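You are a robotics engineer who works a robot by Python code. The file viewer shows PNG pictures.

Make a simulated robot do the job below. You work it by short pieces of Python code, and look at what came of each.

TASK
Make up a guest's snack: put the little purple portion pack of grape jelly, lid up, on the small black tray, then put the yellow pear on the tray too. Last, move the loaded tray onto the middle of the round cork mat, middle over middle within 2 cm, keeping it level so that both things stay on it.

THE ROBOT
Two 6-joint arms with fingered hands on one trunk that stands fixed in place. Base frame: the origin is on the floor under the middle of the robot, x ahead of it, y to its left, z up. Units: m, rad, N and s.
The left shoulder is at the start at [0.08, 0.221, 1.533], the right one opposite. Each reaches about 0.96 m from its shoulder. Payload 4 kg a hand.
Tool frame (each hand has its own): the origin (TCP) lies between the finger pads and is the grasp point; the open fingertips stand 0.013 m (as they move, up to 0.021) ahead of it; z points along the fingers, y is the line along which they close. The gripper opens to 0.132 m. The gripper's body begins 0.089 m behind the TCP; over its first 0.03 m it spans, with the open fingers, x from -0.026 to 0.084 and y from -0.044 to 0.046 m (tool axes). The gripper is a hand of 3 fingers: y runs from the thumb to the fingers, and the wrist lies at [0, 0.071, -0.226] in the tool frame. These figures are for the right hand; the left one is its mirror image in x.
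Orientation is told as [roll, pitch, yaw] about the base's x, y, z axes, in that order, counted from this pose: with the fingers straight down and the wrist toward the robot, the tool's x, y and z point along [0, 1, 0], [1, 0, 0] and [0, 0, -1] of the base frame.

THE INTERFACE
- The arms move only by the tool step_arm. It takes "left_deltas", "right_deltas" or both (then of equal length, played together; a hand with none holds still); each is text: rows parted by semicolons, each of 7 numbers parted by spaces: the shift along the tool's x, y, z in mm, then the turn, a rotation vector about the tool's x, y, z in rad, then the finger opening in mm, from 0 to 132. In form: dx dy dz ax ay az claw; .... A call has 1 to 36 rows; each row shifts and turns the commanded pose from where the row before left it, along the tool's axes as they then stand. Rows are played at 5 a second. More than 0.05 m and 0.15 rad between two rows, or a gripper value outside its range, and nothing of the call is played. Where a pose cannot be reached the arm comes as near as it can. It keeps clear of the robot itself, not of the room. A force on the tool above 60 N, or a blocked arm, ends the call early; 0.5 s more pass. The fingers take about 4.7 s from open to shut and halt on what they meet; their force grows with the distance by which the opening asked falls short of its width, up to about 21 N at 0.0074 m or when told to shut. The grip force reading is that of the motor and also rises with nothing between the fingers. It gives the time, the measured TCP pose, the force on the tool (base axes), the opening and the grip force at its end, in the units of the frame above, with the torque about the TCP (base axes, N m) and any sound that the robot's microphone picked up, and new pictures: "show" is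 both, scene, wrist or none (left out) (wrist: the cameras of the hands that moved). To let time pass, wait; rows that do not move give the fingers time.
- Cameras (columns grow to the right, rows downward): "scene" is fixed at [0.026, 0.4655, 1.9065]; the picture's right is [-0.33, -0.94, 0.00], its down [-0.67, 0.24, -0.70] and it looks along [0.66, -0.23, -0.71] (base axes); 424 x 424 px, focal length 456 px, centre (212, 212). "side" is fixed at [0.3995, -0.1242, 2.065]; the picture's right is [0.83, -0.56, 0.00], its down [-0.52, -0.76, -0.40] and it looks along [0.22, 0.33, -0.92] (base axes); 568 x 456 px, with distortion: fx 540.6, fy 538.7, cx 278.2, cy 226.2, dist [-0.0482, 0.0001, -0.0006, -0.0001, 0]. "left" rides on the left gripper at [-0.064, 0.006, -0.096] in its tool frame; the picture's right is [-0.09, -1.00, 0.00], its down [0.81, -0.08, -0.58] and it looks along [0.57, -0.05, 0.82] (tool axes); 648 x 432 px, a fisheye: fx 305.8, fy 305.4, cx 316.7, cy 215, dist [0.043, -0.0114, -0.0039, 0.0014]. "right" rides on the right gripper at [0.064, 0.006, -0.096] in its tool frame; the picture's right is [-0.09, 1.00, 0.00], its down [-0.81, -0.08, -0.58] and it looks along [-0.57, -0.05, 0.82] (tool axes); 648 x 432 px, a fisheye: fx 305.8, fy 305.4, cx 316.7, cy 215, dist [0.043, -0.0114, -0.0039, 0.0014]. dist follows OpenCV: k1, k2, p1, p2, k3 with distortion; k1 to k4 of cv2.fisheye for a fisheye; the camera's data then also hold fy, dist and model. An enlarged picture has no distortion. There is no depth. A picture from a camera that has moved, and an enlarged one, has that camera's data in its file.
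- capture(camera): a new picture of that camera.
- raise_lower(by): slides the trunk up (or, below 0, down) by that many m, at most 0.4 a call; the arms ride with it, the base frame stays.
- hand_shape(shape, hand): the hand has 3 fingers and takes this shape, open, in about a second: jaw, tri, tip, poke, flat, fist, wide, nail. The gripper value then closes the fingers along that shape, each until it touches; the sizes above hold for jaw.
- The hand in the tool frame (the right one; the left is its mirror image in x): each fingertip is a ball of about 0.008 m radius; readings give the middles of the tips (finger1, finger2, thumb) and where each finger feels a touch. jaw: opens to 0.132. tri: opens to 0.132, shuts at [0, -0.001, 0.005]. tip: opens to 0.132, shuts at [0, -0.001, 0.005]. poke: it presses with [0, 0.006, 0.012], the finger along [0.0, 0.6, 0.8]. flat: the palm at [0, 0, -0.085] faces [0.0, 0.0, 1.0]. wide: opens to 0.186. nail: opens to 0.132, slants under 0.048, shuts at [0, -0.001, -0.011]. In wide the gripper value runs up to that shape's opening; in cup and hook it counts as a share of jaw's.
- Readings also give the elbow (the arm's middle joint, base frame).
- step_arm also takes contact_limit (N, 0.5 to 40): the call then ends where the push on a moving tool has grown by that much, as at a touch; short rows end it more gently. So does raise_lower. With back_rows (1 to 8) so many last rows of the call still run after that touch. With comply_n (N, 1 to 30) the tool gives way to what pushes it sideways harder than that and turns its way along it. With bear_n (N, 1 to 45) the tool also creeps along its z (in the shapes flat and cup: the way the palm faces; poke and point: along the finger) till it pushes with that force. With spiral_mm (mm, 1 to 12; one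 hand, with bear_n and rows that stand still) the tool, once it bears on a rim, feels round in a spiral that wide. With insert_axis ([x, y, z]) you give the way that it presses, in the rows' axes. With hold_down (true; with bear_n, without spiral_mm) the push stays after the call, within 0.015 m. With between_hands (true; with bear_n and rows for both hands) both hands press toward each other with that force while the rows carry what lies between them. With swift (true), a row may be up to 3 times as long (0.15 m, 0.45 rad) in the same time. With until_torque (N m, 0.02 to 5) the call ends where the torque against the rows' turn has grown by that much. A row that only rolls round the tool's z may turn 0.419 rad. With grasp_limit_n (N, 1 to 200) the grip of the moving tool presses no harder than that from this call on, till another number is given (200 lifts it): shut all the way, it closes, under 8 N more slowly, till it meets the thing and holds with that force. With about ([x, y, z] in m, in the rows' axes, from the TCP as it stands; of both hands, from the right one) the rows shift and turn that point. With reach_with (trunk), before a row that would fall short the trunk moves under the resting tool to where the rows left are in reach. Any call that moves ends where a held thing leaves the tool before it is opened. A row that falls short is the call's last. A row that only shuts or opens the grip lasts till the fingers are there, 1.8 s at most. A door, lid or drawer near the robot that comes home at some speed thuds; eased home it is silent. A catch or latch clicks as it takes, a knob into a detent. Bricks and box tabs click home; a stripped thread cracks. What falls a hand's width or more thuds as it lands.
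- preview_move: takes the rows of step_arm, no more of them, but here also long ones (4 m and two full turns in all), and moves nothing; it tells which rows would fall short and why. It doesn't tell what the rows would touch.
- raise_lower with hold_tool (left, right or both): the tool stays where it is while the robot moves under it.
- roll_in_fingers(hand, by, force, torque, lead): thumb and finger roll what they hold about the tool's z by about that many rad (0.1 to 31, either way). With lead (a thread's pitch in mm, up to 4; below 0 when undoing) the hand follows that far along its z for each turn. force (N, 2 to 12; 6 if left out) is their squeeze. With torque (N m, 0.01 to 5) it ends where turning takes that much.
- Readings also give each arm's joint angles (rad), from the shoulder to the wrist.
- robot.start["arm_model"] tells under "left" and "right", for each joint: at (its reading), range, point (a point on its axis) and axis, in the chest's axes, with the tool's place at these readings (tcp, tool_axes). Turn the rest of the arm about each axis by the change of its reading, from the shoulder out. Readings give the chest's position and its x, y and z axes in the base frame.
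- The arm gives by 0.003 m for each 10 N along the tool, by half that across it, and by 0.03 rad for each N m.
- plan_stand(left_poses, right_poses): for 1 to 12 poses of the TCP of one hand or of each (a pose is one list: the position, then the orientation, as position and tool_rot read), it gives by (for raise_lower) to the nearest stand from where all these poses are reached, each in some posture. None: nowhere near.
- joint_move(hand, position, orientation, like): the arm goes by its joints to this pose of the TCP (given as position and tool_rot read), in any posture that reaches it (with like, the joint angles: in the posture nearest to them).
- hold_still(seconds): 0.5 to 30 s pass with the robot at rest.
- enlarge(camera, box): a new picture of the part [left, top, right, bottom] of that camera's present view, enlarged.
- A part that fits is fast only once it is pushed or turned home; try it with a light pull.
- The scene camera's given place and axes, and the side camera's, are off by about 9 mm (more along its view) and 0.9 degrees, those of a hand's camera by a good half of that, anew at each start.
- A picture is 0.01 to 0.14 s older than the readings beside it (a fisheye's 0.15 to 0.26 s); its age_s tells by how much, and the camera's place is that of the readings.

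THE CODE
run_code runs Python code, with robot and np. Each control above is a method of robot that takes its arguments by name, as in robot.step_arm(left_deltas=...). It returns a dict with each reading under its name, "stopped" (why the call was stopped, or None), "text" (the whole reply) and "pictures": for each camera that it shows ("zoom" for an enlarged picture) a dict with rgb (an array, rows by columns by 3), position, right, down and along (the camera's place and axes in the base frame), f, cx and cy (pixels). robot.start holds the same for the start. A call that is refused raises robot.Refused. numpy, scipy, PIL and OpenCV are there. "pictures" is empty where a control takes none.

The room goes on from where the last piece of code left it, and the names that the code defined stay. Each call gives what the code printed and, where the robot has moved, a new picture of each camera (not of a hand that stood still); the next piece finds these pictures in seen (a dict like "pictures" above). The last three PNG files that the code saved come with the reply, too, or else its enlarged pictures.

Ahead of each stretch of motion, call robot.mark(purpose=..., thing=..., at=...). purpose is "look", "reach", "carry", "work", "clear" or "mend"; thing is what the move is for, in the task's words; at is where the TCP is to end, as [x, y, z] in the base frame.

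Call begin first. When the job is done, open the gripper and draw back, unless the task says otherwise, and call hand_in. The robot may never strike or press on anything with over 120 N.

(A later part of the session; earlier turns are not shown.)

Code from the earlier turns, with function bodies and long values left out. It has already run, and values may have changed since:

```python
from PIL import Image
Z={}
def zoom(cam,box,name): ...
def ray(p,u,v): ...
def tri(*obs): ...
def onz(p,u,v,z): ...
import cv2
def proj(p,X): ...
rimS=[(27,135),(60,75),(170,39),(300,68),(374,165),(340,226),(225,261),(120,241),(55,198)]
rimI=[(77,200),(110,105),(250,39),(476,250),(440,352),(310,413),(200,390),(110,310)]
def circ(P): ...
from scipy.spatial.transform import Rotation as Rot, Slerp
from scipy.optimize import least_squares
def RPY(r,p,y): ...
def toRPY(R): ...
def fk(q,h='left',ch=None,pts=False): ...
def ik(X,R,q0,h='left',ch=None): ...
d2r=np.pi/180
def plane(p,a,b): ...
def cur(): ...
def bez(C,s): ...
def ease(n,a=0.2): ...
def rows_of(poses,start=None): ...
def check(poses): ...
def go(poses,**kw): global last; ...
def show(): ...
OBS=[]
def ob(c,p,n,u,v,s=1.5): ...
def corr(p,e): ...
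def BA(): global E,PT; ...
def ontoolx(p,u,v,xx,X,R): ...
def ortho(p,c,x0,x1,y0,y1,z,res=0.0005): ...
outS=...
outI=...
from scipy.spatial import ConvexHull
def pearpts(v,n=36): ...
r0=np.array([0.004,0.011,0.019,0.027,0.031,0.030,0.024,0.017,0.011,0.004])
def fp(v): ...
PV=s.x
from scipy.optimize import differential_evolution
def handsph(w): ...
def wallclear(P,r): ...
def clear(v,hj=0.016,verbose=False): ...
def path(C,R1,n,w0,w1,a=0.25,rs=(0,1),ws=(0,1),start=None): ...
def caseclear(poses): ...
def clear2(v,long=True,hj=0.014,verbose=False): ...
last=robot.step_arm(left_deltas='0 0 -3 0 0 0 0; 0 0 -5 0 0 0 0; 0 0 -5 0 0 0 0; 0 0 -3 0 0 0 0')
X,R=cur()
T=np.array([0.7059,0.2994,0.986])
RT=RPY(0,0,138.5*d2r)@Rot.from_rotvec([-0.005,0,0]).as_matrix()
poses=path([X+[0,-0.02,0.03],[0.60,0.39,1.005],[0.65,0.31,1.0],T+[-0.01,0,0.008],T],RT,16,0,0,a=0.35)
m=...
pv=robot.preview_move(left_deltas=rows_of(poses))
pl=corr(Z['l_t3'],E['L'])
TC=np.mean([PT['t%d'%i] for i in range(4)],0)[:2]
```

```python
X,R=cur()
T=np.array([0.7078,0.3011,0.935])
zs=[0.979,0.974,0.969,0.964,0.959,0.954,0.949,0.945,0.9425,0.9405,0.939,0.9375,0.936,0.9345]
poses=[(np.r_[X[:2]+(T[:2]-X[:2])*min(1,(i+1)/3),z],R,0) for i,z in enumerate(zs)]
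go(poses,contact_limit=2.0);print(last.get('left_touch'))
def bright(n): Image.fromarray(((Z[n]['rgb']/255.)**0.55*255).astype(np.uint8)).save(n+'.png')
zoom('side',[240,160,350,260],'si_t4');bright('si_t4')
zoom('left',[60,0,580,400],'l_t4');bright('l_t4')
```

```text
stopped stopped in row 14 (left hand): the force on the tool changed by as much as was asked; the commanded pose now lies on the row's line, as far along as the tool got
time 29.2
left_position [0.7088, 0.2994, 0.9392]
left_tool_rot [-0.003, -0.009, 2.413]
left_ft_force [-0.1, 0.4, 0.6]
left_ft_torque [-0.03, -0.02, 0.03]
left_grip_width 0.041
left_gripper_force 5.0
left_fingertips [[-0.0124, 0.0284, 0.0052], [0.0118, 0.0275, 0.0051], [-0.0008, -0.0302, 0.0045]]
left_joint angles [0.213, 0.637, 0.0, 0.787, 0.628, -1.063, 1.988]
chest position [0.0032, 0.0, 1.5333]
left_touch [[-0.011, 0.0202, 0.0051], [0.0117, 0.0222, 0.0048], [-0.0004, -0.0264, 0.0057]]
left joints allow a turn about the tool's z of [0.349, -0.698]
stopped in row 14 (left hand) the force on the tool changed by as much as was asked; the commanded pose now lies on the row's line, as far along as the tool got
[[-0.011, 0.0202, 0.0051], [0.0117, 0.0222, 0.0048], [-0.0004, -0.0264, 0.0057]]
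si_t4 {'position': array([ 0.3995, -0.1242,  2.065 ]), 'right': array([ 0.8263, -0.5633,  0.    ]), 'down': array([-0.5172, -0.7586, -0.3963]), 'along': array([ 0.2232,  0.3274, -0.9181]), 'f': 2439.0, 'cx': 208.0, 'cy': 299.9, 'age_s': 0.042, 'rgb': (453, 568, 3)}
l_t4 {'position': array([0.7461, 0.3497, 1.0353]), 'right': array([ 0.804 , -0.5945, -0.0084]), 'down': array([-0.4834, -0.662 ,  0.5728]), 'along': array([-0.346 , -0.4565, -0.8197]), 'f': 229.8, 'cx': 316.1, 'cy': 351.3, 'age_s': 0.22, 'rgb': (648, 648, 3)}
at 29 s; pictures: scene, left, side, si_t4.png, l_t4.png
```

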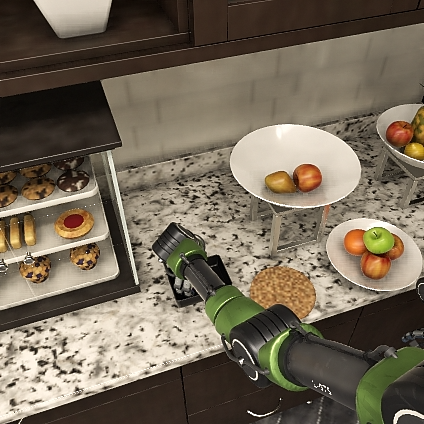

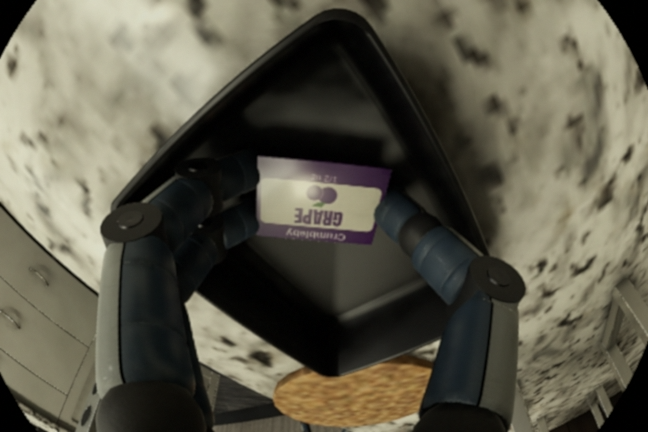

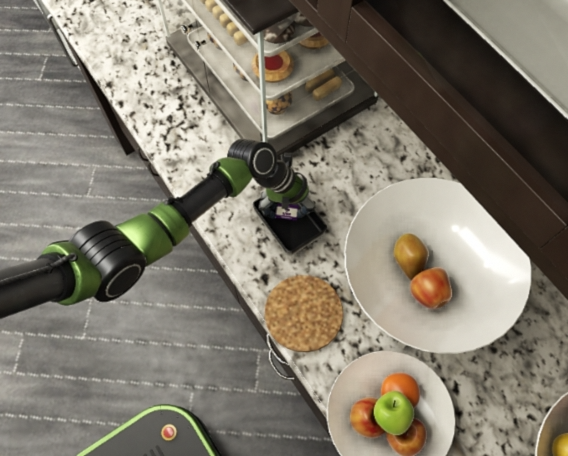

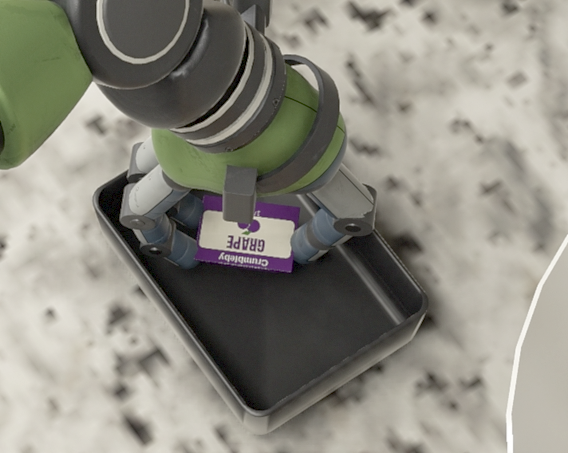

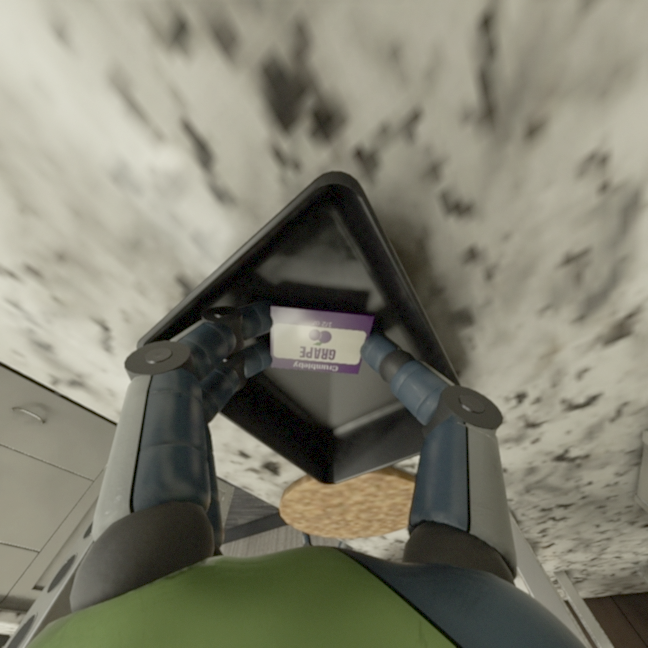

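```python
sp,ip=corr(Z['sc_pear'],E['S']),corr(Z['si_pear'],E['I'])
s=least_squares(fp,PV,x_scale=0.01);PV=s.x;print(s.cost,PV[:3],PV[3:5]/d2r,PV[5],PV[6:])
cS,cI=corr(Z['sc_bowl'],E['S']),corr(Z['si_bowl'],E['I'])
for z in [1.165,1.17,1.175]:
    print(z,circ(np.array([onz(cS,*q,z) for q in rimS]))[:2],circ(np.array([onz(cI,*q,z) for q in rimI]))[:2])
BC=np.array([0.815,-0.016]);BR=0.165;BZ=1.172
def bowlclear(poses,extra=None):
    m=9
    for x,r,w in poses:
        H=handsph(max(w,50)/1000);H=np.r_[H,[[-0.07,0.006,-0.1,0.02],[0,0,-0.11,0.05],[0,0.02,-0.16,0.045],[0,0.071,-0.226,0.06]]]
        if extra is not None: H=np.r_[H,extra]
        P=H[:,:3]@r.T+x
        m=min(m,(np.hypot(np.linalg.norm(P[:,:2]-BC,axis=1)-BR,P[:,2]-BZ)-H[:,3]).min())
    return m
X,R=cur()
up=[(X,R,54),(X+[0,0,0.004],R,54),(X+[0,0,0.014],R,54),(X+[0,0,0.03],R,54),(X+[0,0,0.052],R,54)]
HP=np.array([0.799,0.031,1.192]);RP=RPY(0,0,155*d2r)
X1=up[-1][0]
Cc=[X1,X1+[0,0,0.12],[0.69,0.25,1.24],[0.74,0.11,1.235],HP+[-0.008,0.012,0.025],HP]
sl=Slerp([0,1],Rot.from_matrix([R,RP]))
n=18;v=np.sin(np.minimum(1,(1-(np.arange(n)+0.5)/n)/0.2)*np.pi/2);ss=np.cumsum(v)/v.sum()
reach=[(bez(Cc,s),sl(min(1,s)).as_matrix(),54+(84-54)*min(1,s*1.3)) for s in ss]
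poses=up+reach
print('bowl',bowlclear(poses),'case',caseclear(poses),'zmax',max(p[0][2] for p in poses))
check(poses)
pv=robot.preview_move(left_deltas=rows_of(poses));print(pv['text'])
```

```text
111.00558815676777 [0.8021 0.0302 1.1276] [-107.9607  -29.9772] 0.09175039333633385 [0.     0.0077 0.017  0.0251 0.0305 0.031  0.0257 0.017  0.011  0.0097]
1.165 (array([ 0.821 , -0.0215]), np.float64(0.16611874137258661)) (array([ 0.817 , -0.0149]), np.float64(0.16582017182250625))
1.17 (array([ 0.8157, -0.0182]), np.float64(0.16500875237039314)) (array([ 0.8147, -0.0156]), np.float64(0.16489984483451345))
1.175 (array([ 0.8104, -0.0149]), np.float64(0.16389876336819842)) (array([ 0.8124, -0.0162]), np.float64(0.16397951784652617))
bowl 0.022509837640463 case 0.0505752041511021 zmax 1.2180816175864613
[0.7088 0.2994 0.9392] [ -0.  -1. 138.] 54 [ 0.21  0.65  0.75  0.63 -1.05  1.98] wr [0.657 0.345 1.165]  
[0.7088 0.2994 0.9432] [ -0.  -1. 138.] 54 [ 0.21  0.65  0.77  0.63 -1.06  1.99] wr [0.657 0.345 1.169]  
[0.7088 0.2994 0.9532] [ -0.  -1. 138.] 54 [ 0.21  0.64  0.82  0.61 -1.09  2.01] wr [0.657 0.345 1.179]  
[0.7088 0.2994 0.9692] [ -0.  -1. 138.] 54 [ 0.21  0.62  0.89  0.6  -1.14  2.05] wr [0.657 0.345 1.195]  
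[0.7088 0.2994 0.9912] [ -0.  -1. 138.] 54 [ 0.21  0.61  0.98  0.58 -1.2   2.09] wr [0.657 0.345 1.217]  
[0.7083 0.2976 1.0271] [ -0.  -0. 139.] 56 [ 0.21  0.6   1.1   0.55 -1.28  2.18] wr [0.656 0.342 1.253]  
[0.7075 0.2918 1.0621] [ -0.  -0. 140.] 59 [ 0.2   0.6   1.2   0.53 -1.36  2.26] wr [0.654 0.335 1.288]  
[0.707  0.2821 1.0948] [ -0.  -0. 141.] 61 [ 0.18  0.61  1.29  0.51 -1.42  2.33] wr [0.653 0.325 1.321]  
[0.7076 0.2685 1.1243] [ -0.  -0. 142.] 63 [ 0.16  0.62  1.35  0.48 -1.47  2.4 ] wr [0.653 0.31  1.35 ]  
[0.7096 0.2514 1.1501] [ -0.  -0. 143.] 66 [ 0.12  0.64  1.4   0.46 -1.51  2.47] wr [0.654 0.292 1.376]  
[0.7133 0.2314 1.1716] [ -0.  -0. 144.] 68 [ 0.09  0.67  1.42  0.43 -1.53  2.54] wr [0.657 0.271 1.398]  
[0.7186 0.209  1.1888] [ -0.  -0. 145.] 70 [ 0.05  0.69  1.42  0.4  -1.54  2.59] wr [0.661 0.248 1.415]  
[0.7255 0.1851 1.2018] [ -0.  -0. 146.] 73 [ 0.    0.72  1.41  0.36 -1.53  2.65] wr [0.667 0.223 1.428]  
[0.7339 0.1604 1.2108] [ -0.  -0. 147.] 75 [-0.04  0.76  1.38  0.33 -1.51  2.7 ] wr [0.675 0.198 1.437]  
[0.7433 0.1359 1.216 ] [ -0.  -0. 148.] 77 [-0.08  0.79  1.33  0.3  -1.48  2.74] wr [0.684 0.172 1.442]  
[0.7535 0.1123 1.2181] [ -0.  -0. 149.] 80 [-0.12  0.82  1.27  0.26 -1.44  2.78] wr [0.693 0.148 1.444]  
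[0.7638 0.0906 1.2174] [ -0.  -0. 150.] 82 [-0.15  0.86  1.19  0.23 -1.4   2.81] wr [0.703 0.125 1.443]  
[0.7739 0.0714 1.2145] [ -0.  -0. 151.] 84 [-0.18  0.9   1.12  0.21 -1.35  2.84] wr [0.712 0.105 1.44 ]  
[0.7831 0.0554 1.2098] [ -0.  -0. 152.] 84 [-0.2   0.93  1.03  0.18 -1.29  2.87] wr [0.721 0.088 1.436]  
[0.7909 0.043  1.2039] [ -0.  -0. 153.] 84 [-0.22  0.96  0.96  0.16 -1.24  2.9 ] wr [0.728 0.075 1.43 ]  
[0.796  0.0353 1.198 ] [ -0.  -0. 154.] 84 [-0.23  0.98  0.9   0.15 -1.2   2.92] wr [0.732 0.066 1.424]  
[0.7984 0.0319 1.1936] [ -0.  -0. 155.] 84 [-0.24  0.99  0.87  0.14 -1.17  2.93] wr [0.735 0.062 1.419]  
[0.799 0.031 1.192] [  0.   0. 155.] 84 [-0.24  0.99  0.86  0.14 -1.17  2.94] wr [0.735 0.061 1.418]  
every row is in reach
left fingertips at the last pose, as now bent (base frame): [[0.779, 0.056, 1.187], [0.769, 0.034, 1.187], [0.828, 0.02, 1.188]]
at 29 s; pictures: scene, side
```

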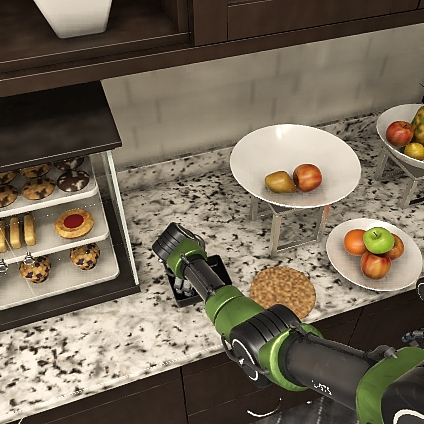

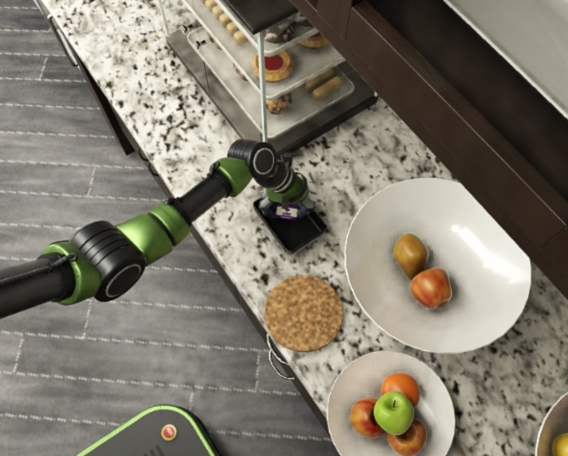

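```python
robot.mark(purpose='clear',thing='purple portion pack of grape jelly',at=(X+[0,0,0.045]).tolist())
go([(X,R,54),(X+[0,0,0.005],R,54),(X+[0,0,0.016],R,54),(X+[0,0,0.031],R,54),(X+[0,0,0.045],R,54)])
print(last.get('left_touch'))
if last['stopped'] is None and not any(last.get('left_touch') or []):
    robot.mark(purpose='reach',thing='yellow pear',at=[0.801,0.028,1.13])
    X1,R=cur()
    poses=path([X1+[0,0,0.125],[0.69,0.25,1.24],[0.74,0.11,1.235],HP+[-0.008,0.012,0.025],HP],RP,19,54,84,a=0.18,ws=(0.1,0.8))
    print(bowlclear(poses))
    go(poses)
    zoom('scene',[255,125,335,210],'sc_p2')
    zoom('scene',[155,235,245,325],'sc_t5');bright('sc_t5')
    zoom('left',[190,10,450,290],'l_p2')
```

```text
stopped None
time 31.5
left_position [0.7061, 0.3009, 0.9843]
left_tool_rot [-0.003, -0.009, 2.413]
left_ft_force [0.8, 0.8, -0.2]
left_ft_torque [0.02, -0.02, -0.01]
left_grip_width 0.0535
left_gripper_force 0.1
left_fingertips [[-0.0118, 0.0346, 0.0058], [0.0123, 0.0351, 0.0051], [-0.0007, -0.0371, 0.0039]]
left_joint angles [0.215, 0.599, 0.0, 0.991, 0.583, -1.199, 2.089]
chest position [0.003, -0.0001, 1.5333]
left joints allow a turn about the tool's z of [0.873, -0.698]
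None
0.02422209565698665
stopped None
time 36.6
left_position [0.7999, 0.0311, 1.1918]
left_tool_rot [-0.003, -0.002, 2.706]
left_ft_force [0.5, 0.3, -0.5]
left_ft_torque [0.0, -0.02, -0.02]
left_grip_width 0.0842
left_gripper_force 0.1
left_fingertips [[-0.0116, 0.0492, 0.0061], [0.0119, 0.048, 0.0042], [0.0002, -0.0505, 0.005]]
left_joint angles [-0.239, 0.984, 0.0, 0.878, 0.134, -1.175, 2.937]
chest position [0.0045, -0.0015, 1.5328]
left joints allow a turn about the tool's z of [0.873, 0.0]
sc_p2 {'position': array([0.026 , 0.4655, 1.9065]), 'right': array([-0.332 , -0.9433,  0.    ]), 'down': array([-0.6734,  0.237 , -0.7003]), 'along': array([ 0.6606, -0.2325, -0.7139]), 'f': 2275.5, 'cx': -202.0, 'cy': 434.0, 'age_s': 0.026, 'rgb': (424, 424, 3)}
sc_t5 {'position': array([0.026 , 0.4655, 1.9065]), 'right': array([-0.332 , -0.9433,  0.    ]), 'down': array([-0.6734,  0.237 , -0.7003]), 'along': array([ 0.6606, -0.2325, -0.7139]), 'f': 2149.1, 'cx': 268.5, 'cy': -108.4, 'age_s': 0.026, 'rgb': (424, 424, 3)}
l_p2 {'position': array([0.8234, 0.0914, 1.2862]), 'right': array([ 0.9423, -0.3346, -0.0013]), 'down': array([-0.2732, -0.7712,  0.5751]), 'along': array([-0.1934, -0.5416, -0.8181]), 'f': 588.7, 'cx': 314.8, 'cy': 491.6, 'age_s': 0.189, 'rgb': (648, 648, 3)}
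at 37 s; pictures: scene, left, side, sc_p2.png, sc_t5.png, l_p2.png
```

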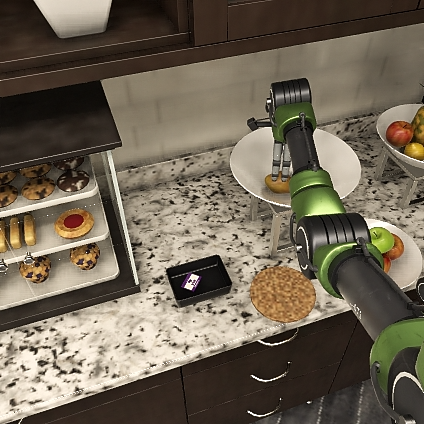

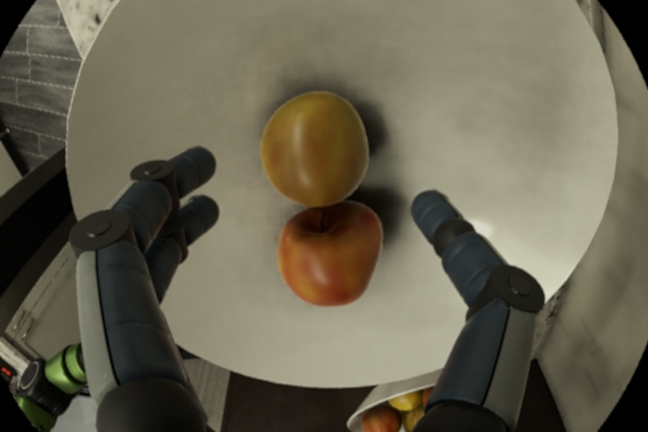

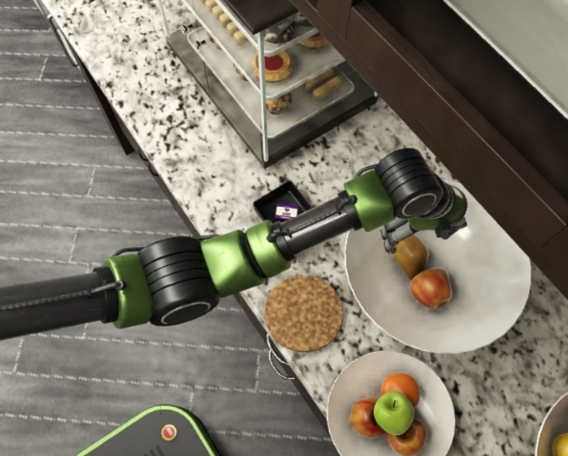

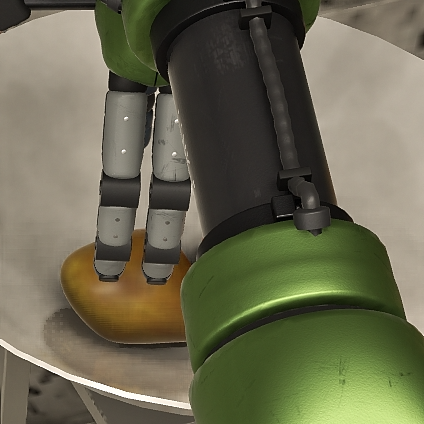

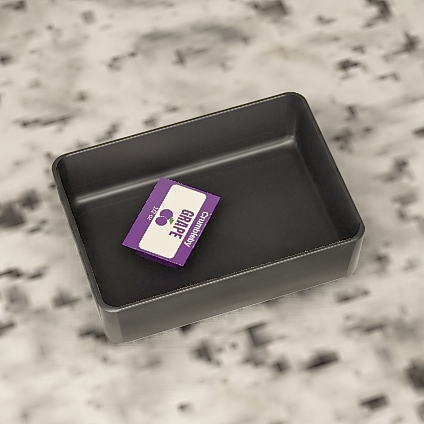

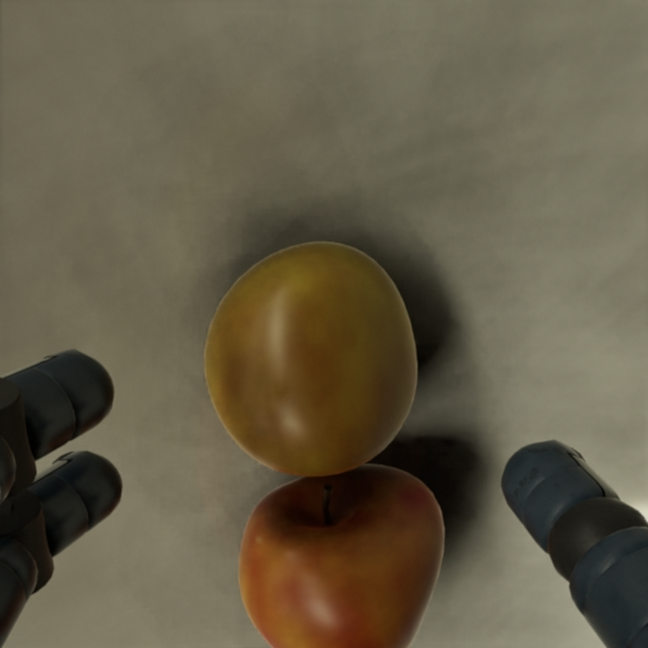

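```python
print('stem pred',proj(corr(Z['l_p2'],E['L']),PT['astem']))
OBS[:]=[o for o in OBS if not (o[1] is Z['l_t3'] and o[2] in('mat','t1'))]
ob('L',Z['l_p2'],'astem',328,488,3)
BA()
outL=[(320,241),(355,248),(385,272),(405,308),(417,365),(412,408),(392,442),(360,466),(315,476),(275,469),(240,447),(215,408),(205,360),(212,318),(240,277),(280,250)]
sp,ip,lp=corr(Z['sc_pear'],E['S']),corr(Z['si_pear'],E['I']),corr(Z['l_p2'],E['L'])
def fp3(v):
    P=pearpts(v,72);res=[]
    for p,o in [(sp,outS),(ip,outI),(lp,outL)]:
        h=ConvexHull(proj(p,P)).equations;res.append((np.array(o)@h[:,:2].T+h[:,2]).max(1))
    res.append((v[6:]-r0)/0.004)
    return np.concatenate(res)
s=least_squares(fp3,PV,x_scale=0.01);PV=s.x;print(s.cost,PV[:3],PV[3:5]/d2r,PV[5],PV[6:]);print(np.round(s.fun,1))
X,R=cur();print('pear in tool',R.T@(PV[:3]-X))
print('apple',tri((sp,297,188),(ip,311,306)))
pc=corr(Z['sc_t5'],E['S']);JC=np.array([onz(pc,u,v,0.9375) for u,v in [(160,177),(221,197),(183,267),(121,244)]]);print(JC,JC.mean(0))
ims=[]
for p in (sp,ip,lp):
    im=p['rgb'].copy();P=pearpts(PV,48);uv=proj(p,P);h=ConvexHull(uv)
    cv2.polylines(im,[uv[h.vertices].astype(np.int32)],True,(0,255,255),1)
    for k in(4,5): cv2.polylines(im,[uv[48*k:48*k+48].astype(np.int32)],True,(0,0,255),1)
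    ims.append(im)
Image.fromarray(np.hstack([ims[0][:400,:400],ims[1][:400,50:450],ims[2][160:560,110:510]])).save('fit.png')
```

```text
stem pred [[330.129  486.2424]]
cost 17.26559191859973 76 {'S': array([-0.0048, -0.0035, -0.0071,  0.0009, -0.0102,  0.0017]), 'I': array([ 0.0003,  0.0018, -0.002 ,  0.0032, -0.0009,  0.0007]), 'L': array([ 0.0004,  0.0007, -0.0059,  0.0023,  0.0045,  0.0042])}
astem [ 0.7931 -0.0102  1.1345] [0.0013 0.0016 0.0023]
cab [0.7224 0.206  1.5693] [0.0029 0.0023 0.0027]
cb [0.74   0.4331 0.9149] [0.0038 0.0029 0.0068]
ct [0.7168 0.4103 1.4122] [0.0031 0.0025 0.0035]
f0 [0.5941 0.5983 0.9938] [0.001  0.001  0.0012]
f1 [0.5888 0.5754 0.9936] [0.001  0.001  0.0012]
f2 [0.664  0.5693 0.9948] [0.001  0.001  0.0012]
j0 [0.6601 0.6124 0.934 ] [0.0009 0.001  0.0012]
j1 [0.6487 0.5638 0.9338] [0.0009 0.001  0.0012]
j2 [0.6129 0.5723 0.9338] [0.0009 0.001  0.0012]
j3 [0.6244 0.6208 0.9336] [0.0009 0.001  0.0012]
k1 [0.7125 0.6428 1.171 ] [0.0033 0.003  0.0047]
k2 [0.7109 0.6957 1.1729] [0.0034 0.0032 0.0047]
m0 [0.591  0.5091 0.9342] [0.0009 0.001  0.0013]
m1 [0.6208 0.4691 0.9342] [0.001  0.001  0.0013]
m2 [0.5918 0.4473 0.9343] [0.001  0.001  0.0013]
m3 [0.5619 0.4873 0.9342] [0.0009 0.001  0.0013]
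mat [0.6075 0.0844 0.9228] [0.0025 0.0019 0.005 ]
t0 [0.7564 0.3514 0.9593] [0.0011 0.0011 0.0016]
t1 [0.7561 0.2077 0.9589] [0.002  0.0019 0.0016]
t2 [0.6545 0.2086 0.9587] [0.0015 0.0015 0.0016]
t3 [0.6546 0.3522 0.9587] [0.0014 0.0011 0.0016]
211.24878230494284 [0.8017 0.0297 1.1277] [-108.0883  -29.905 ] 0.09266279753510036 [-0.      0.0065  0.018   0.0265  0.0306  0.0315  0.0264  0.017   0.011
  0.0092]
[ 3.   0.4 -2.4 -5.3 -3.6  1.8  3.4  0.5 -2.9 -3.8 -2.6  2.5  1.3 -1.1
 -4.3 -6.6 -2.8 -2.9 -2.   0.2 -3.7 -0.6 -4.5 -5.8 -2.4 -0.   2.   0.8
 -2.7  2.6  3.   0.5 -2.  -1.5  2.3  1.9 -0.9 -0.1  1.3  5.   5.9  0.6
  0.2  0.8  3.2  3.2  0.7  1.4  1.1 -1.9  2.1  2.3  0.5 -2.8 -1.  -1.1
 -0.2 -0.1 -0.1  0.4  0.6  0.   0.   1.3]
pear in tool [ 0.0007 -0.0024  0.0641]
apple (array([ 0.7857, -0.0458,  1.1331]), [0.0002, 0.0002])
[[0.7423 0.2967 0.9375]
 [0.7177 0.2686 0.9375]
 [0.68   0.3027 0.9375]
 [0.7058 0.3303 0.9375]] [0.7114 0.2996 0.9375]
at 37 s; pictures: fit.png
```

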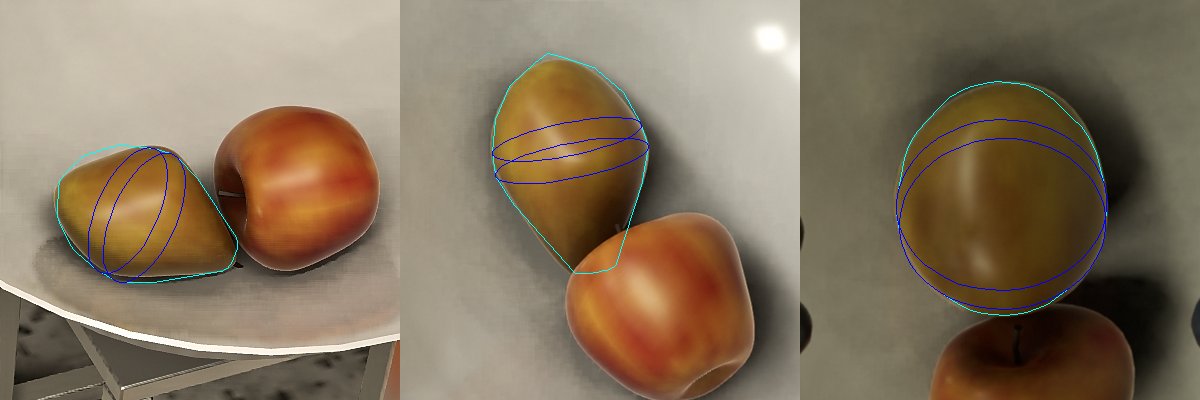

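```python
G=np.array([0.8008,0.0278,1.1295])
robot.mark(purpose='reach',thing='yellow pear',at=G.tolist())
go(path([G+[0,0,0.04],G+[0,0,0.012]],RP,6,84,76,a=0.3))
X,R=cur();print(R.T@(G-X))
if last['stopped'] is None:
    go([(X+(G-X)*k,R,76) for k in(0.35,0.65,0.85,1)],contact_limit=2.0)
print(last.get('left_touch'))
zoom('left',[150,50,490,350],'l_p3')
zoom('side',[365,205,475,320],'si_p3')
```

```text
stopped None
time 38.3
left_position [0.8022, 0.0273, 1.1435]
left_tool_rot [-0.003, -0.002, 2.706]
left_ft_force [0.1, 0.1, -0.5]
left_ft_torque [-0.01, 0.01, 0.0]
left_grip_width 0.0769
left_gripper_force 0.0
left_fingertips [[-0.0127, 0.0461, 0.0063], [0.0123, 0.0459, 0.0053], [0.0002, -0.0472, 0.0045]]
left_joint angles [-0.244, 0.972, 0.0, 0.763, 0.14, -1.049, 2.923]
chest position [0.0046, -0.0017, 1.5328]
left joints allow a turn about the tool's z of [0.698, 0.0]
[0.0002 0.0015 0.014 ]
stopped stopped in row 4 (left hand): the force on the tool changed by as much as was asked; the commanded pose now lies on the row's line, as far along as the tool got
time 39.8
left_position [0.8031, 0.0257, 1.1307]
left_tool_rot [-0.003, -0.003, 2.706]
left_ft_force [0.4, -0.7, 0.6]
left_ft_torque [0.0, -0.02, -0.01]
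left_grip_width 0.0768
left_gripper_force 0.0
left_fingertips [[-0.0114, 0.0449, 0.0061], [0.0123, 0.0459, 0.0053], [0.0002, -0.0472, 0.0045]]
left_joint angles [-0.244, 0.97, 0.0, 0.733, 0.141, -1.018, 2.92]
chest position [0.0047, -0.0017, 1.5328]
left_touch [[-0.016, 0.0468, 0.0151], None, None]
left joints allow a turn about the tool's z of [0.524, 0.0]
stopped in row 4 (left hand) the force on the tool changed by as much as was asked; the commanded pose now lies on the row's line, as far along as the tool got
[[-0.016, 0.0468, 0.0151], None, None]
l_p3 {'position': array([0.8241, 0.0867, 1.2259]), 'right': array([ 0.9418, -0.3363, -0.0012]), 'down': array([-0.2748, -0.7719,  0.5733]), 'along': array([-0.1937, -0.5396, -0.8193]), 'f': 475.5, 'cx': 316.0, 'cy': 357.4, 'age_s': 0.192, 'rgb': (648, 648, 3)}
si_p3 {'position': array([ 0.3995, -0.1242,  2.065 ]), 'right': array([ 0.8263, -0.5633,  0.    ]), 'down': array([-0.5172, -0.7586, -0.3963]), 'along': array([ 0.2232,  0.3274, -0.9181]), 'f': 2104.7, 'cx': -271.6, 'cy': 83.3, 'age_s': 0.047, 'rgb': (453, 568, 3)}
at 40 s; pictures: scene, left, side, l_p3.png, si_p3.png
```

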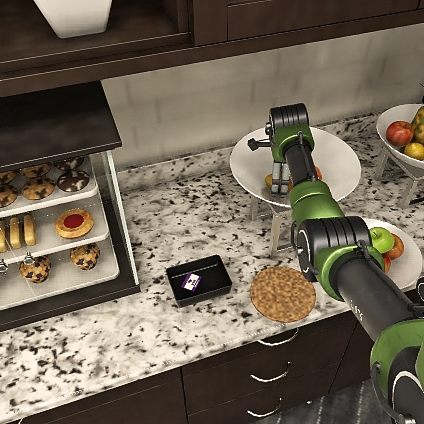

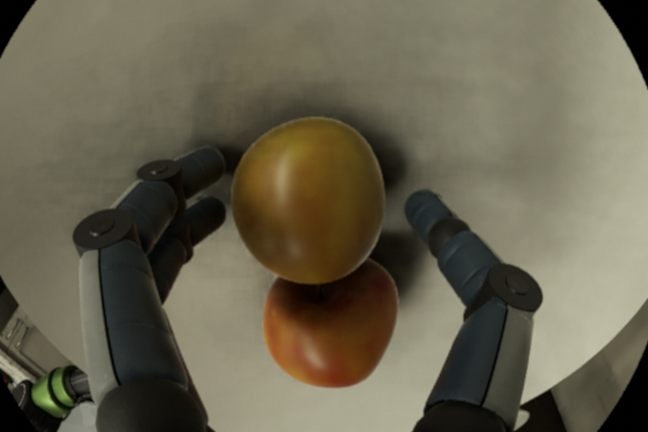

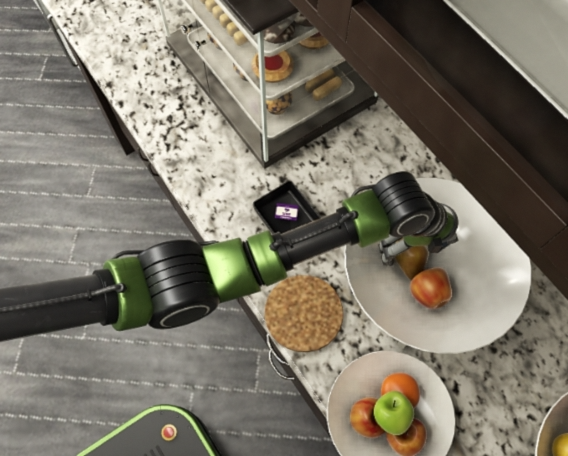

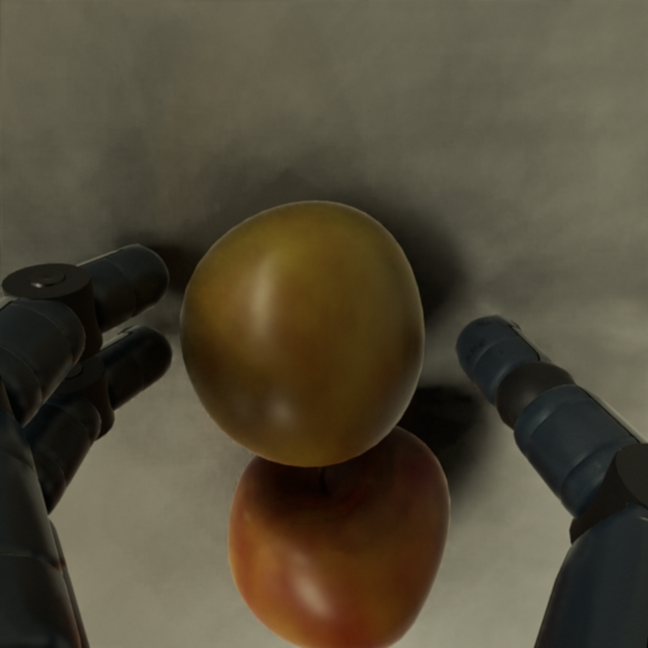

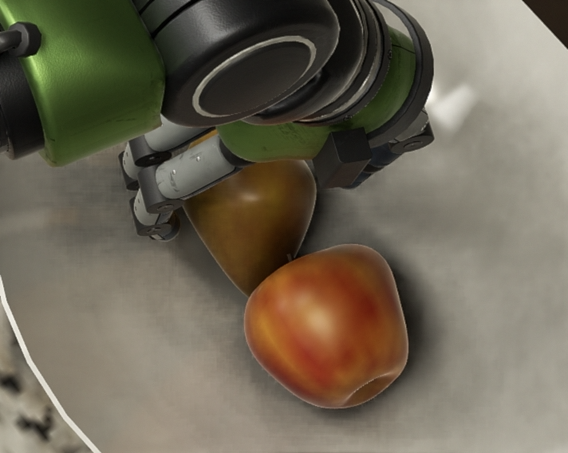

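```python
last=robot.step_arm(left_deltas='0 0.8 0 0 0 0 72; -0.5 1.2 0.5 0 0 0 68; 0 0 0 0 0 0 0',grasp_limit_n=9);show()
X,R=cur()
print([None if t is None else R@np.array(t)+X for t in last.get('left_touch',[])])
zoom('left',[150,50,490,350],'l_p4')
zoom('side',[365,205,475,320],'si_p4')
zoom('scene',[255,140,330,215],'sc_p4')
```

```text
stopped None
time 42.0
left_position [0.8002, 0.0297, 1.1298]
left_tool_rot [-0.003, -0.002, 2.706]
left_ft_force [0.1, -0.3, -1.3]
left_ft_torque [0.02, -0.02, 0.0]
left_grip_width 0.0543
left_gripper_force 9.1
left_fingertips [[-0.0125, 0.0321, 0.0049], [0.0117, 0.032, 0.0053], [0.0, -0.0386, 0.0043]]
left_joint angles [-0.243, 0.956, 0.0, 0.754, 0.141, -1.025, 2.918]
chest position [0.0046, -0.0016, 1.5328]
left_touch [[-0.0099, 0.0277, 0.0051], [0.0088, 0.0269, 0.0049], [0.0019, -0.0328, 0.005]]
left joints allow a turn about the tool's z of [0.698, 0.0]
[array([0.7793, 0.0504, 1.1248]), array([0.7721, 0.0331, 1.1249]), array([0.8291, 0.0142, 1.1247])]
l_p4 {'position': array([0.8217, 0.0885, 1.2262]), 'right': array([ 0.9421, -0.3354, -0.0041]), 'down': array([-0.2721, -0.7717,  0.5748]), 'along': array([-0.196 , -0.5404, -0.8183]), 'f': 475.5, 'cx': 316.0, 'cy': 357.4, 'age_s': 0.19, 'rgb': (648, 648, 3)}
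si_p4 {'position': array([ 0.3995, -0.1242,  2.065 ]), 'right': array([ 0.8263, -0.5633,  0.    ]), 'down': array([-0.5172, -0.7586, -0.3963]), 'along': array([ 0.2232,  0.3274, -0.9181]), 'f': 2104.7, 'cx': -271.6, 'cy': 83.3, 'age_s': 0.044, 'rgb': (453, 568, 3)}
sc_p4 {'position': array([0.026 , 0.4655, 1.9065]), 'right': array([-0.332 , -0.9433,  0.    ]), 'down': array([-0.6734,  0.237 , -0.7003]), 'along': array([ 0.6606, -0.2325, -0.7139]), 'f': 2578.9, 'cx': -243.1, 'cy': 407.0, 'age_s': 0.026, 'rgb': (424, 424, 3)}
at 42 s; pictures: scene, left, side, l_p4.png, si_p4.png, sc_p4.png
```

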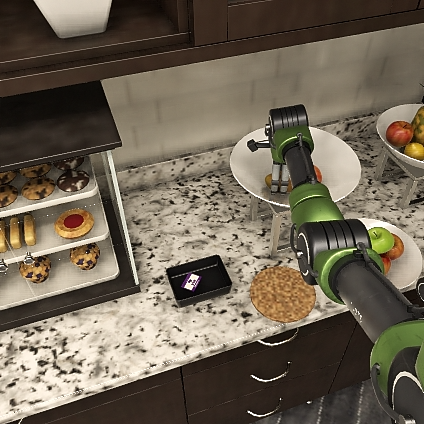

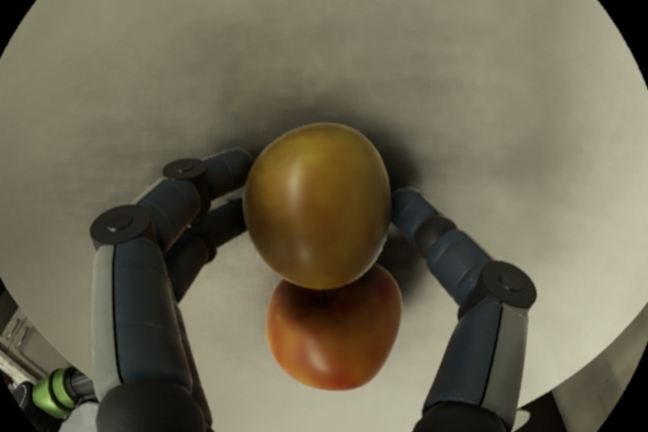

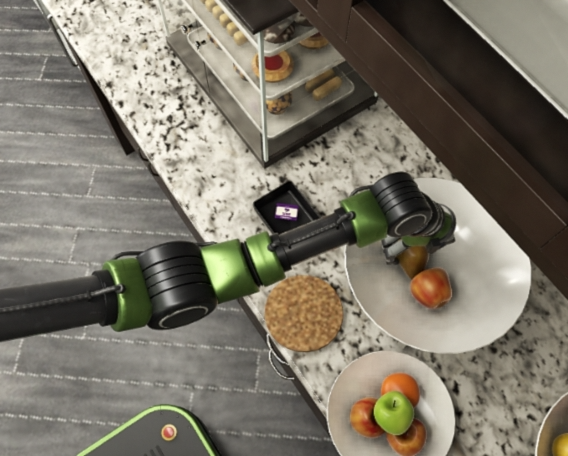

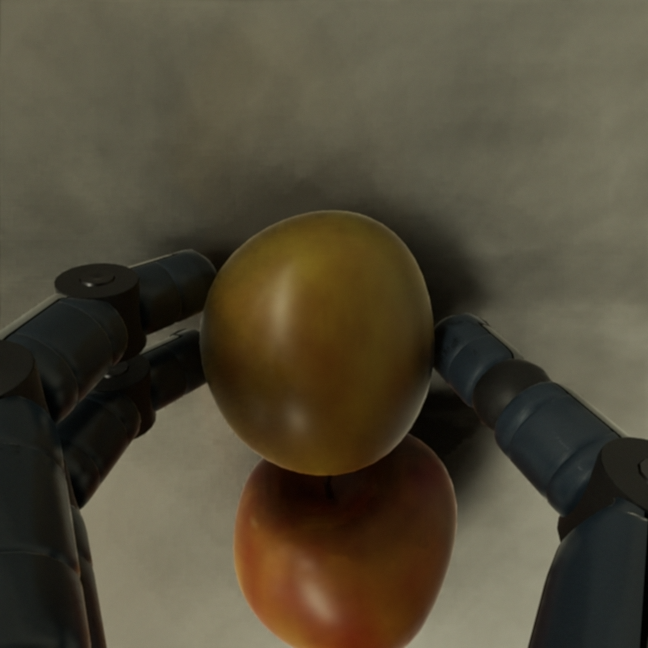

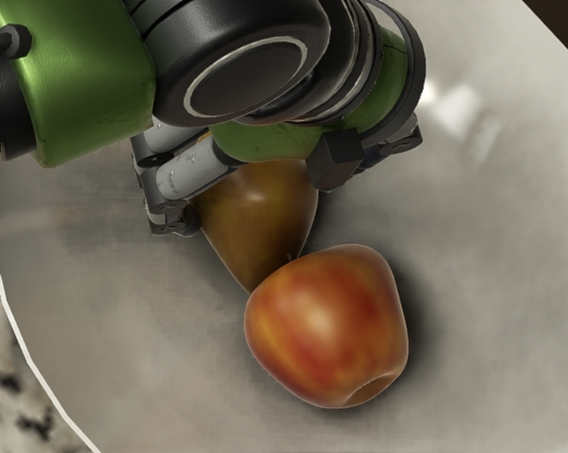

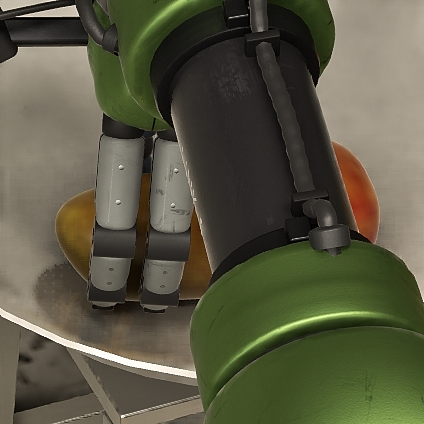

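```python
TC=np.mean([PT['t%d'%i] for i in range(4)],0)[:2];print(TC)
Xg,Rg=cur()
robot.mark(purpose='carry',thing='yellow pear',at=[TC[0]-0.004,TC[1]-0.026,0.96])
go(path([Xg+[0.004,0.014,0.008],Xg+[0.005,0.024,0.016],Xg+[0.002,0.03,0.036]],Rg,8,0,0,a=0.35))
print(last.get('left_touch'))
zoom('left',[150,50,490,350],'l_p5')
zoom('side',[365,205,475,320],'si_p5')
zoom('scene',[245,130,320,205],'sc_p5')
```

```text
[0.7054 0.28  ]
stopped None
time 43.9
left_position [0.8014, 0.0596, 1.1663]
left_tool_rot [0.008, 0.001, 2.706]
left_ft_force [-0.9, 0.3, -2.1]
left_ft_torque [-0.01, 0.0, -0.03]
left_grip_width 0.0539
left_gripper_force 8.7
left_fingertips [[-0.0125, 0.0321, 0.0049], [0.0117, 0.032, 0.0053], [0.0, -0.0386, 0.0043]]
left_joint angles [-0.195, 0.946, 0.0, 0.88, 0.173, -1.145, 2.89]
chest position [0.0048, -0.0014, 1.5328]
left_touch [[-0.0091, 0.0263, 0.0051], [0.0087, 0.0255, 0.0047], [0.002, -0.033, 0.0055]]
left joints allow a turn about the tool's z of [0.873, 0.0]
[[-0.0091, 0.0263, 0.0051], [0.0087, 0.0255, 0.0047], [0.002, -0.033, 0.0055]]
l_p5 {'position': array([0.8238, 0.1199, 1.2609]), 'right': array([ 0.9421, -0.3355,  0.0004]), 'down': array([-0.2737, -0.7679,  0.5792]), 'along': array([-0.1939, -0.5457, -0.8152]), 'f': 475.5, 'cx': 316.0, 'cy': 357.4, 'age_s': 0.214, 'rgb': (648, 648, 3)}
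si_p5 {'position': array([ 0.3995, -0.1242,  2.065 ]), 'right': array([ 0.8263, -0.5633,  0.    ]), 'down': array([-0.5172, -0.7586, -0.3963]), 'along': array([ 0.2232,  0.3274, -0.9181]), 'f': 2104.7, 'cx': -271.6, 'cy': 83.3, 'age_s': 0.035, 'rgb': (453, 568, 3)}
sc_p5 {'position': array([0.026 , 0.4655, 1.9065]), 'right': array([-0.332 , -0.9433,  0.    ]), 'down': array([-0.6734,  0.237 , -0.7003]), 'along': array([ 0.6606, -0.2325, -0.7139]), 'f': 2578.9, 'cx': -186.6, 'cy': 463.6, 'age_s': 0.017, 'rgb': (424, 424, 3)}
at 44 s; pictures: scene, left, side, l_p5.png, si_p5.png, sc_p5.png
```

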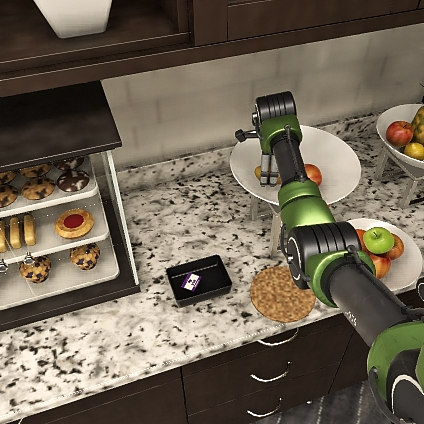

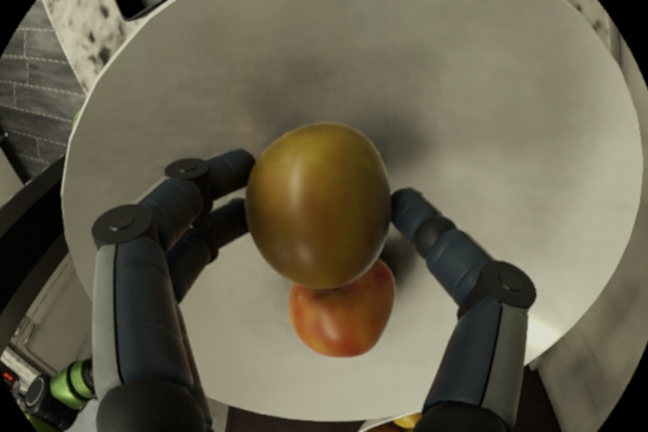

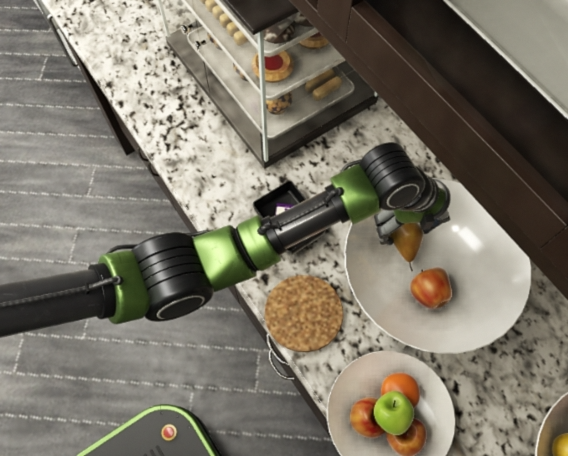

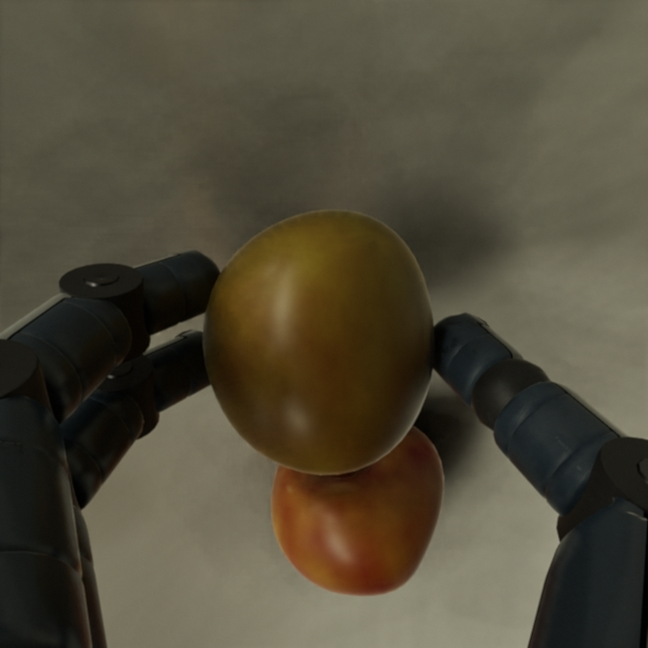

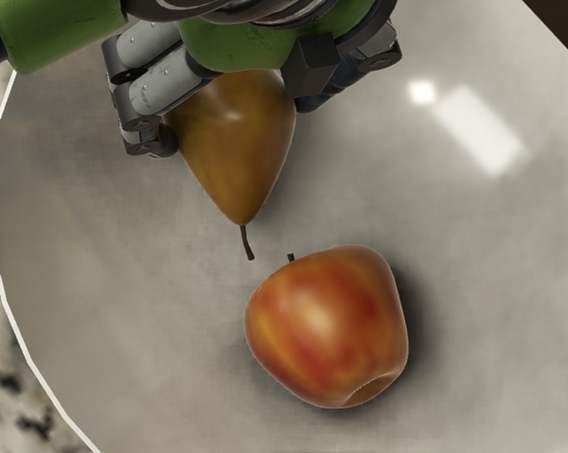

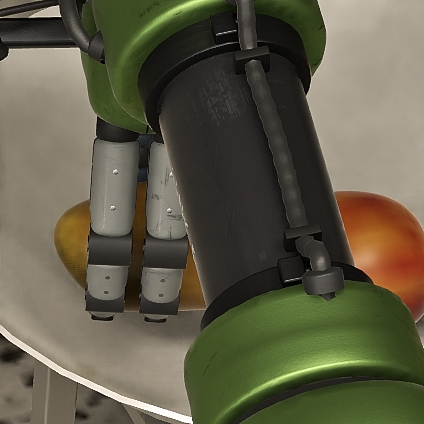

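```python
X,R=cur();pi_=corr(Z['si_p5'],E['I'])
neck=R.T@(onz(pi_,243,226,X[2]-0.028)-X);stem=R.T@(onz(pi_,251,260,X[2]-0.033)-X);print(neck,stem)
pearT=(pearpts(PV,24)-PV[:3])@Rg+[-0.0005,-0.0035,0.002]
print(pearT.min(0),pearT.max(0))
Jc=np.array([0.7100,0.2990])-TC;Rj=RPY(0,0,138.3*d2r)
def clear3(v,verbose=False):
    px,py,pa=v;h=pearT[:,2].max()-0.001
    Rp=RPY(0,0,pa*d2r);H=handsph(0.068);P=H[:,:3]@Rp.T+[px,py,h]
    c3=wallclear(P,H[:,3]);Q=pearT@Rp.T+[px,py,h];c4=wallclear(Q,0);c7=wallclear(stem[None]@Rp.T+[px,py,h],0)
    def dj(P):
        l=abs((P-[*Jc,0.007])@Rj)-[0.0183,0.025,0.0073]
        return np.linalg.norm(np.maximum(l,0),axis=1)+np.minimum(l[:,:2].max(1),0)*(l[:,2]<0)
    c5=dj(Q).min();c6=(dj(P)-H[:,3]).min()
    if verbose: print('hand-wall, pear-wall, pear-jelly, hand-jelly, stem-wall',np.round([c3,c4,c5,c6,c7],4))
    return -min(c3,c4,c5,c6,c7)
for pr in [(60,100),(100,125),(125,150),(150,185)]:
    s=differential_evolution(clear3,[(-.03,.03),(-.05,0),pr],seed=1,maxiter=60,popsize=12,tol=1e-3,polish=False)
    print(s.x,-s.fun);clear3(s.x,True)
```

```text
[ 0.0505 -0.0029  0.0284] [ 0.0658 -0.0038  0.0335]
[-0.0341 -0.0356 -0.0288] [0.0505 0.027  0.0366]
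[ 0.019  -0.0196 95.243 ] -0.0008946645374712792
hand-wall, pear-wall, pear-jelly, hand-jelly, stem-wall [-0.0009 -0.0009 -0.0009  0.0083  0.0058]
[  0.0151  -0.0253 124.9995] 0.0010802023929050407
hand-wall, pear-wall, pear-jelly, hand-jelly, stem-wall [0.0011 0.0033 0.0011 0.0083 0.0058]
[ -0.0007  -0.0258 128.5727] 0.002190702198082449
hand-wall, pear-wall, pear-jelly, hand-jelly, stem-wall [0.0022 0.0033 0.0022 0.0083 0.0022]
[ -0.003   -0.0167 150.0011] -0.00362034047774019
hand-wall, pear-wall, pear-jelly, hand-jelly, stem-wall [-0.0036  0.0055 -0.0036  0.0113 -0.0036]
at 44 s; pictures: none, as the robot has not moved
```

```python
TP=np.array([TC[0]-0.0007,TC[1]-0.0258,1.005]);RT=RPY(0,0,128.6*d2r)
poses=path([X+[-0.01,0.01,0.075],[0.76,0.09,1.245],[0.715,0.19,1.275],[0.70,0.265,1.25],TP+[0,0,0.12],TP],RT,21,0,0,a=0.3,rs=(0.05,0.85))
ex=np.array([[0,-0.003,0.003,0.035],[0.035,-0.003,0.02,0.017],[0.05,-0.003,0.028,0.008],[0.066,-0.004,0.034,0.003]])
W=np.array([x+r@[0,0.071,-0.226] for x,r,w in poses])
cab=np.hypot(np.maximum(0,0.72-W[:,0]),1.52-W[:,2]).min()
print('bowl',bowlclear(poses,ex),'case',caseclear(poses),'wrist centre to cabinet',cab)
for p in poses: print(p[0])
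pv=robot.preview_move(left_deltas=rows_of(poses));print(pv['text'])
if 'would fall short' not in pv['text'] and bowlclear(poses,ex)>0.014 and cab>0.062:
    go(poses);print(last.get('left_touch'))
    zoom('side',[240,160,350,260],'si_t6');bright('si_t6')
    zoom('scene',[155,225,255,325],'sc_t6');bright('sc_t6')
    zoom('left',[120,0,520,330],'l_t6');bright('l_t6')
```

```text
bowl 0.03391811420289882 case 0.07650418882592394 wrist centre to cabinet 0.05682438906188504
[0.8009 0.0601 1.1696]
[0.7993 0.0616 1.1788]
[0.7962 0.0645 1.1916]
[0.791  0.0698 1.2056]
[0.7836 0.0785 1.2187]
[0.7743 0.0911 1.2297]
[0.7641 0.1072 1.2378]
[0.7536 0.1259 1.2427]
[0.7433 0.1463 1.2442]
[0.7338 0.1674 1.2418]
[0.7253 0.188  1.2349]
[0.7182 0.207  1.223 ]
[0.7126 0.2234 1.2055]
[0.7086 0.2365 1.1821]
[0.7061 0.2459 1.1529]
[0.7048 0.2515 1.119 ]
[0.7045 0.2539 1.0839]
[0.7045 0.2544 1.0518]
[0.7047 0.2543 1.0265]
[0.7047 0.2542 1.0104]
[0.7047 0.2542 1.005 ]
every row is in reach
left fingertips at the last pose, as now bent (base frame): [[0.695, 0.287, 1.0], [0.677, 0.272, 1.0], [0.73, 0.224, 1.001]]
at 44 s; pictures: scene, side
```

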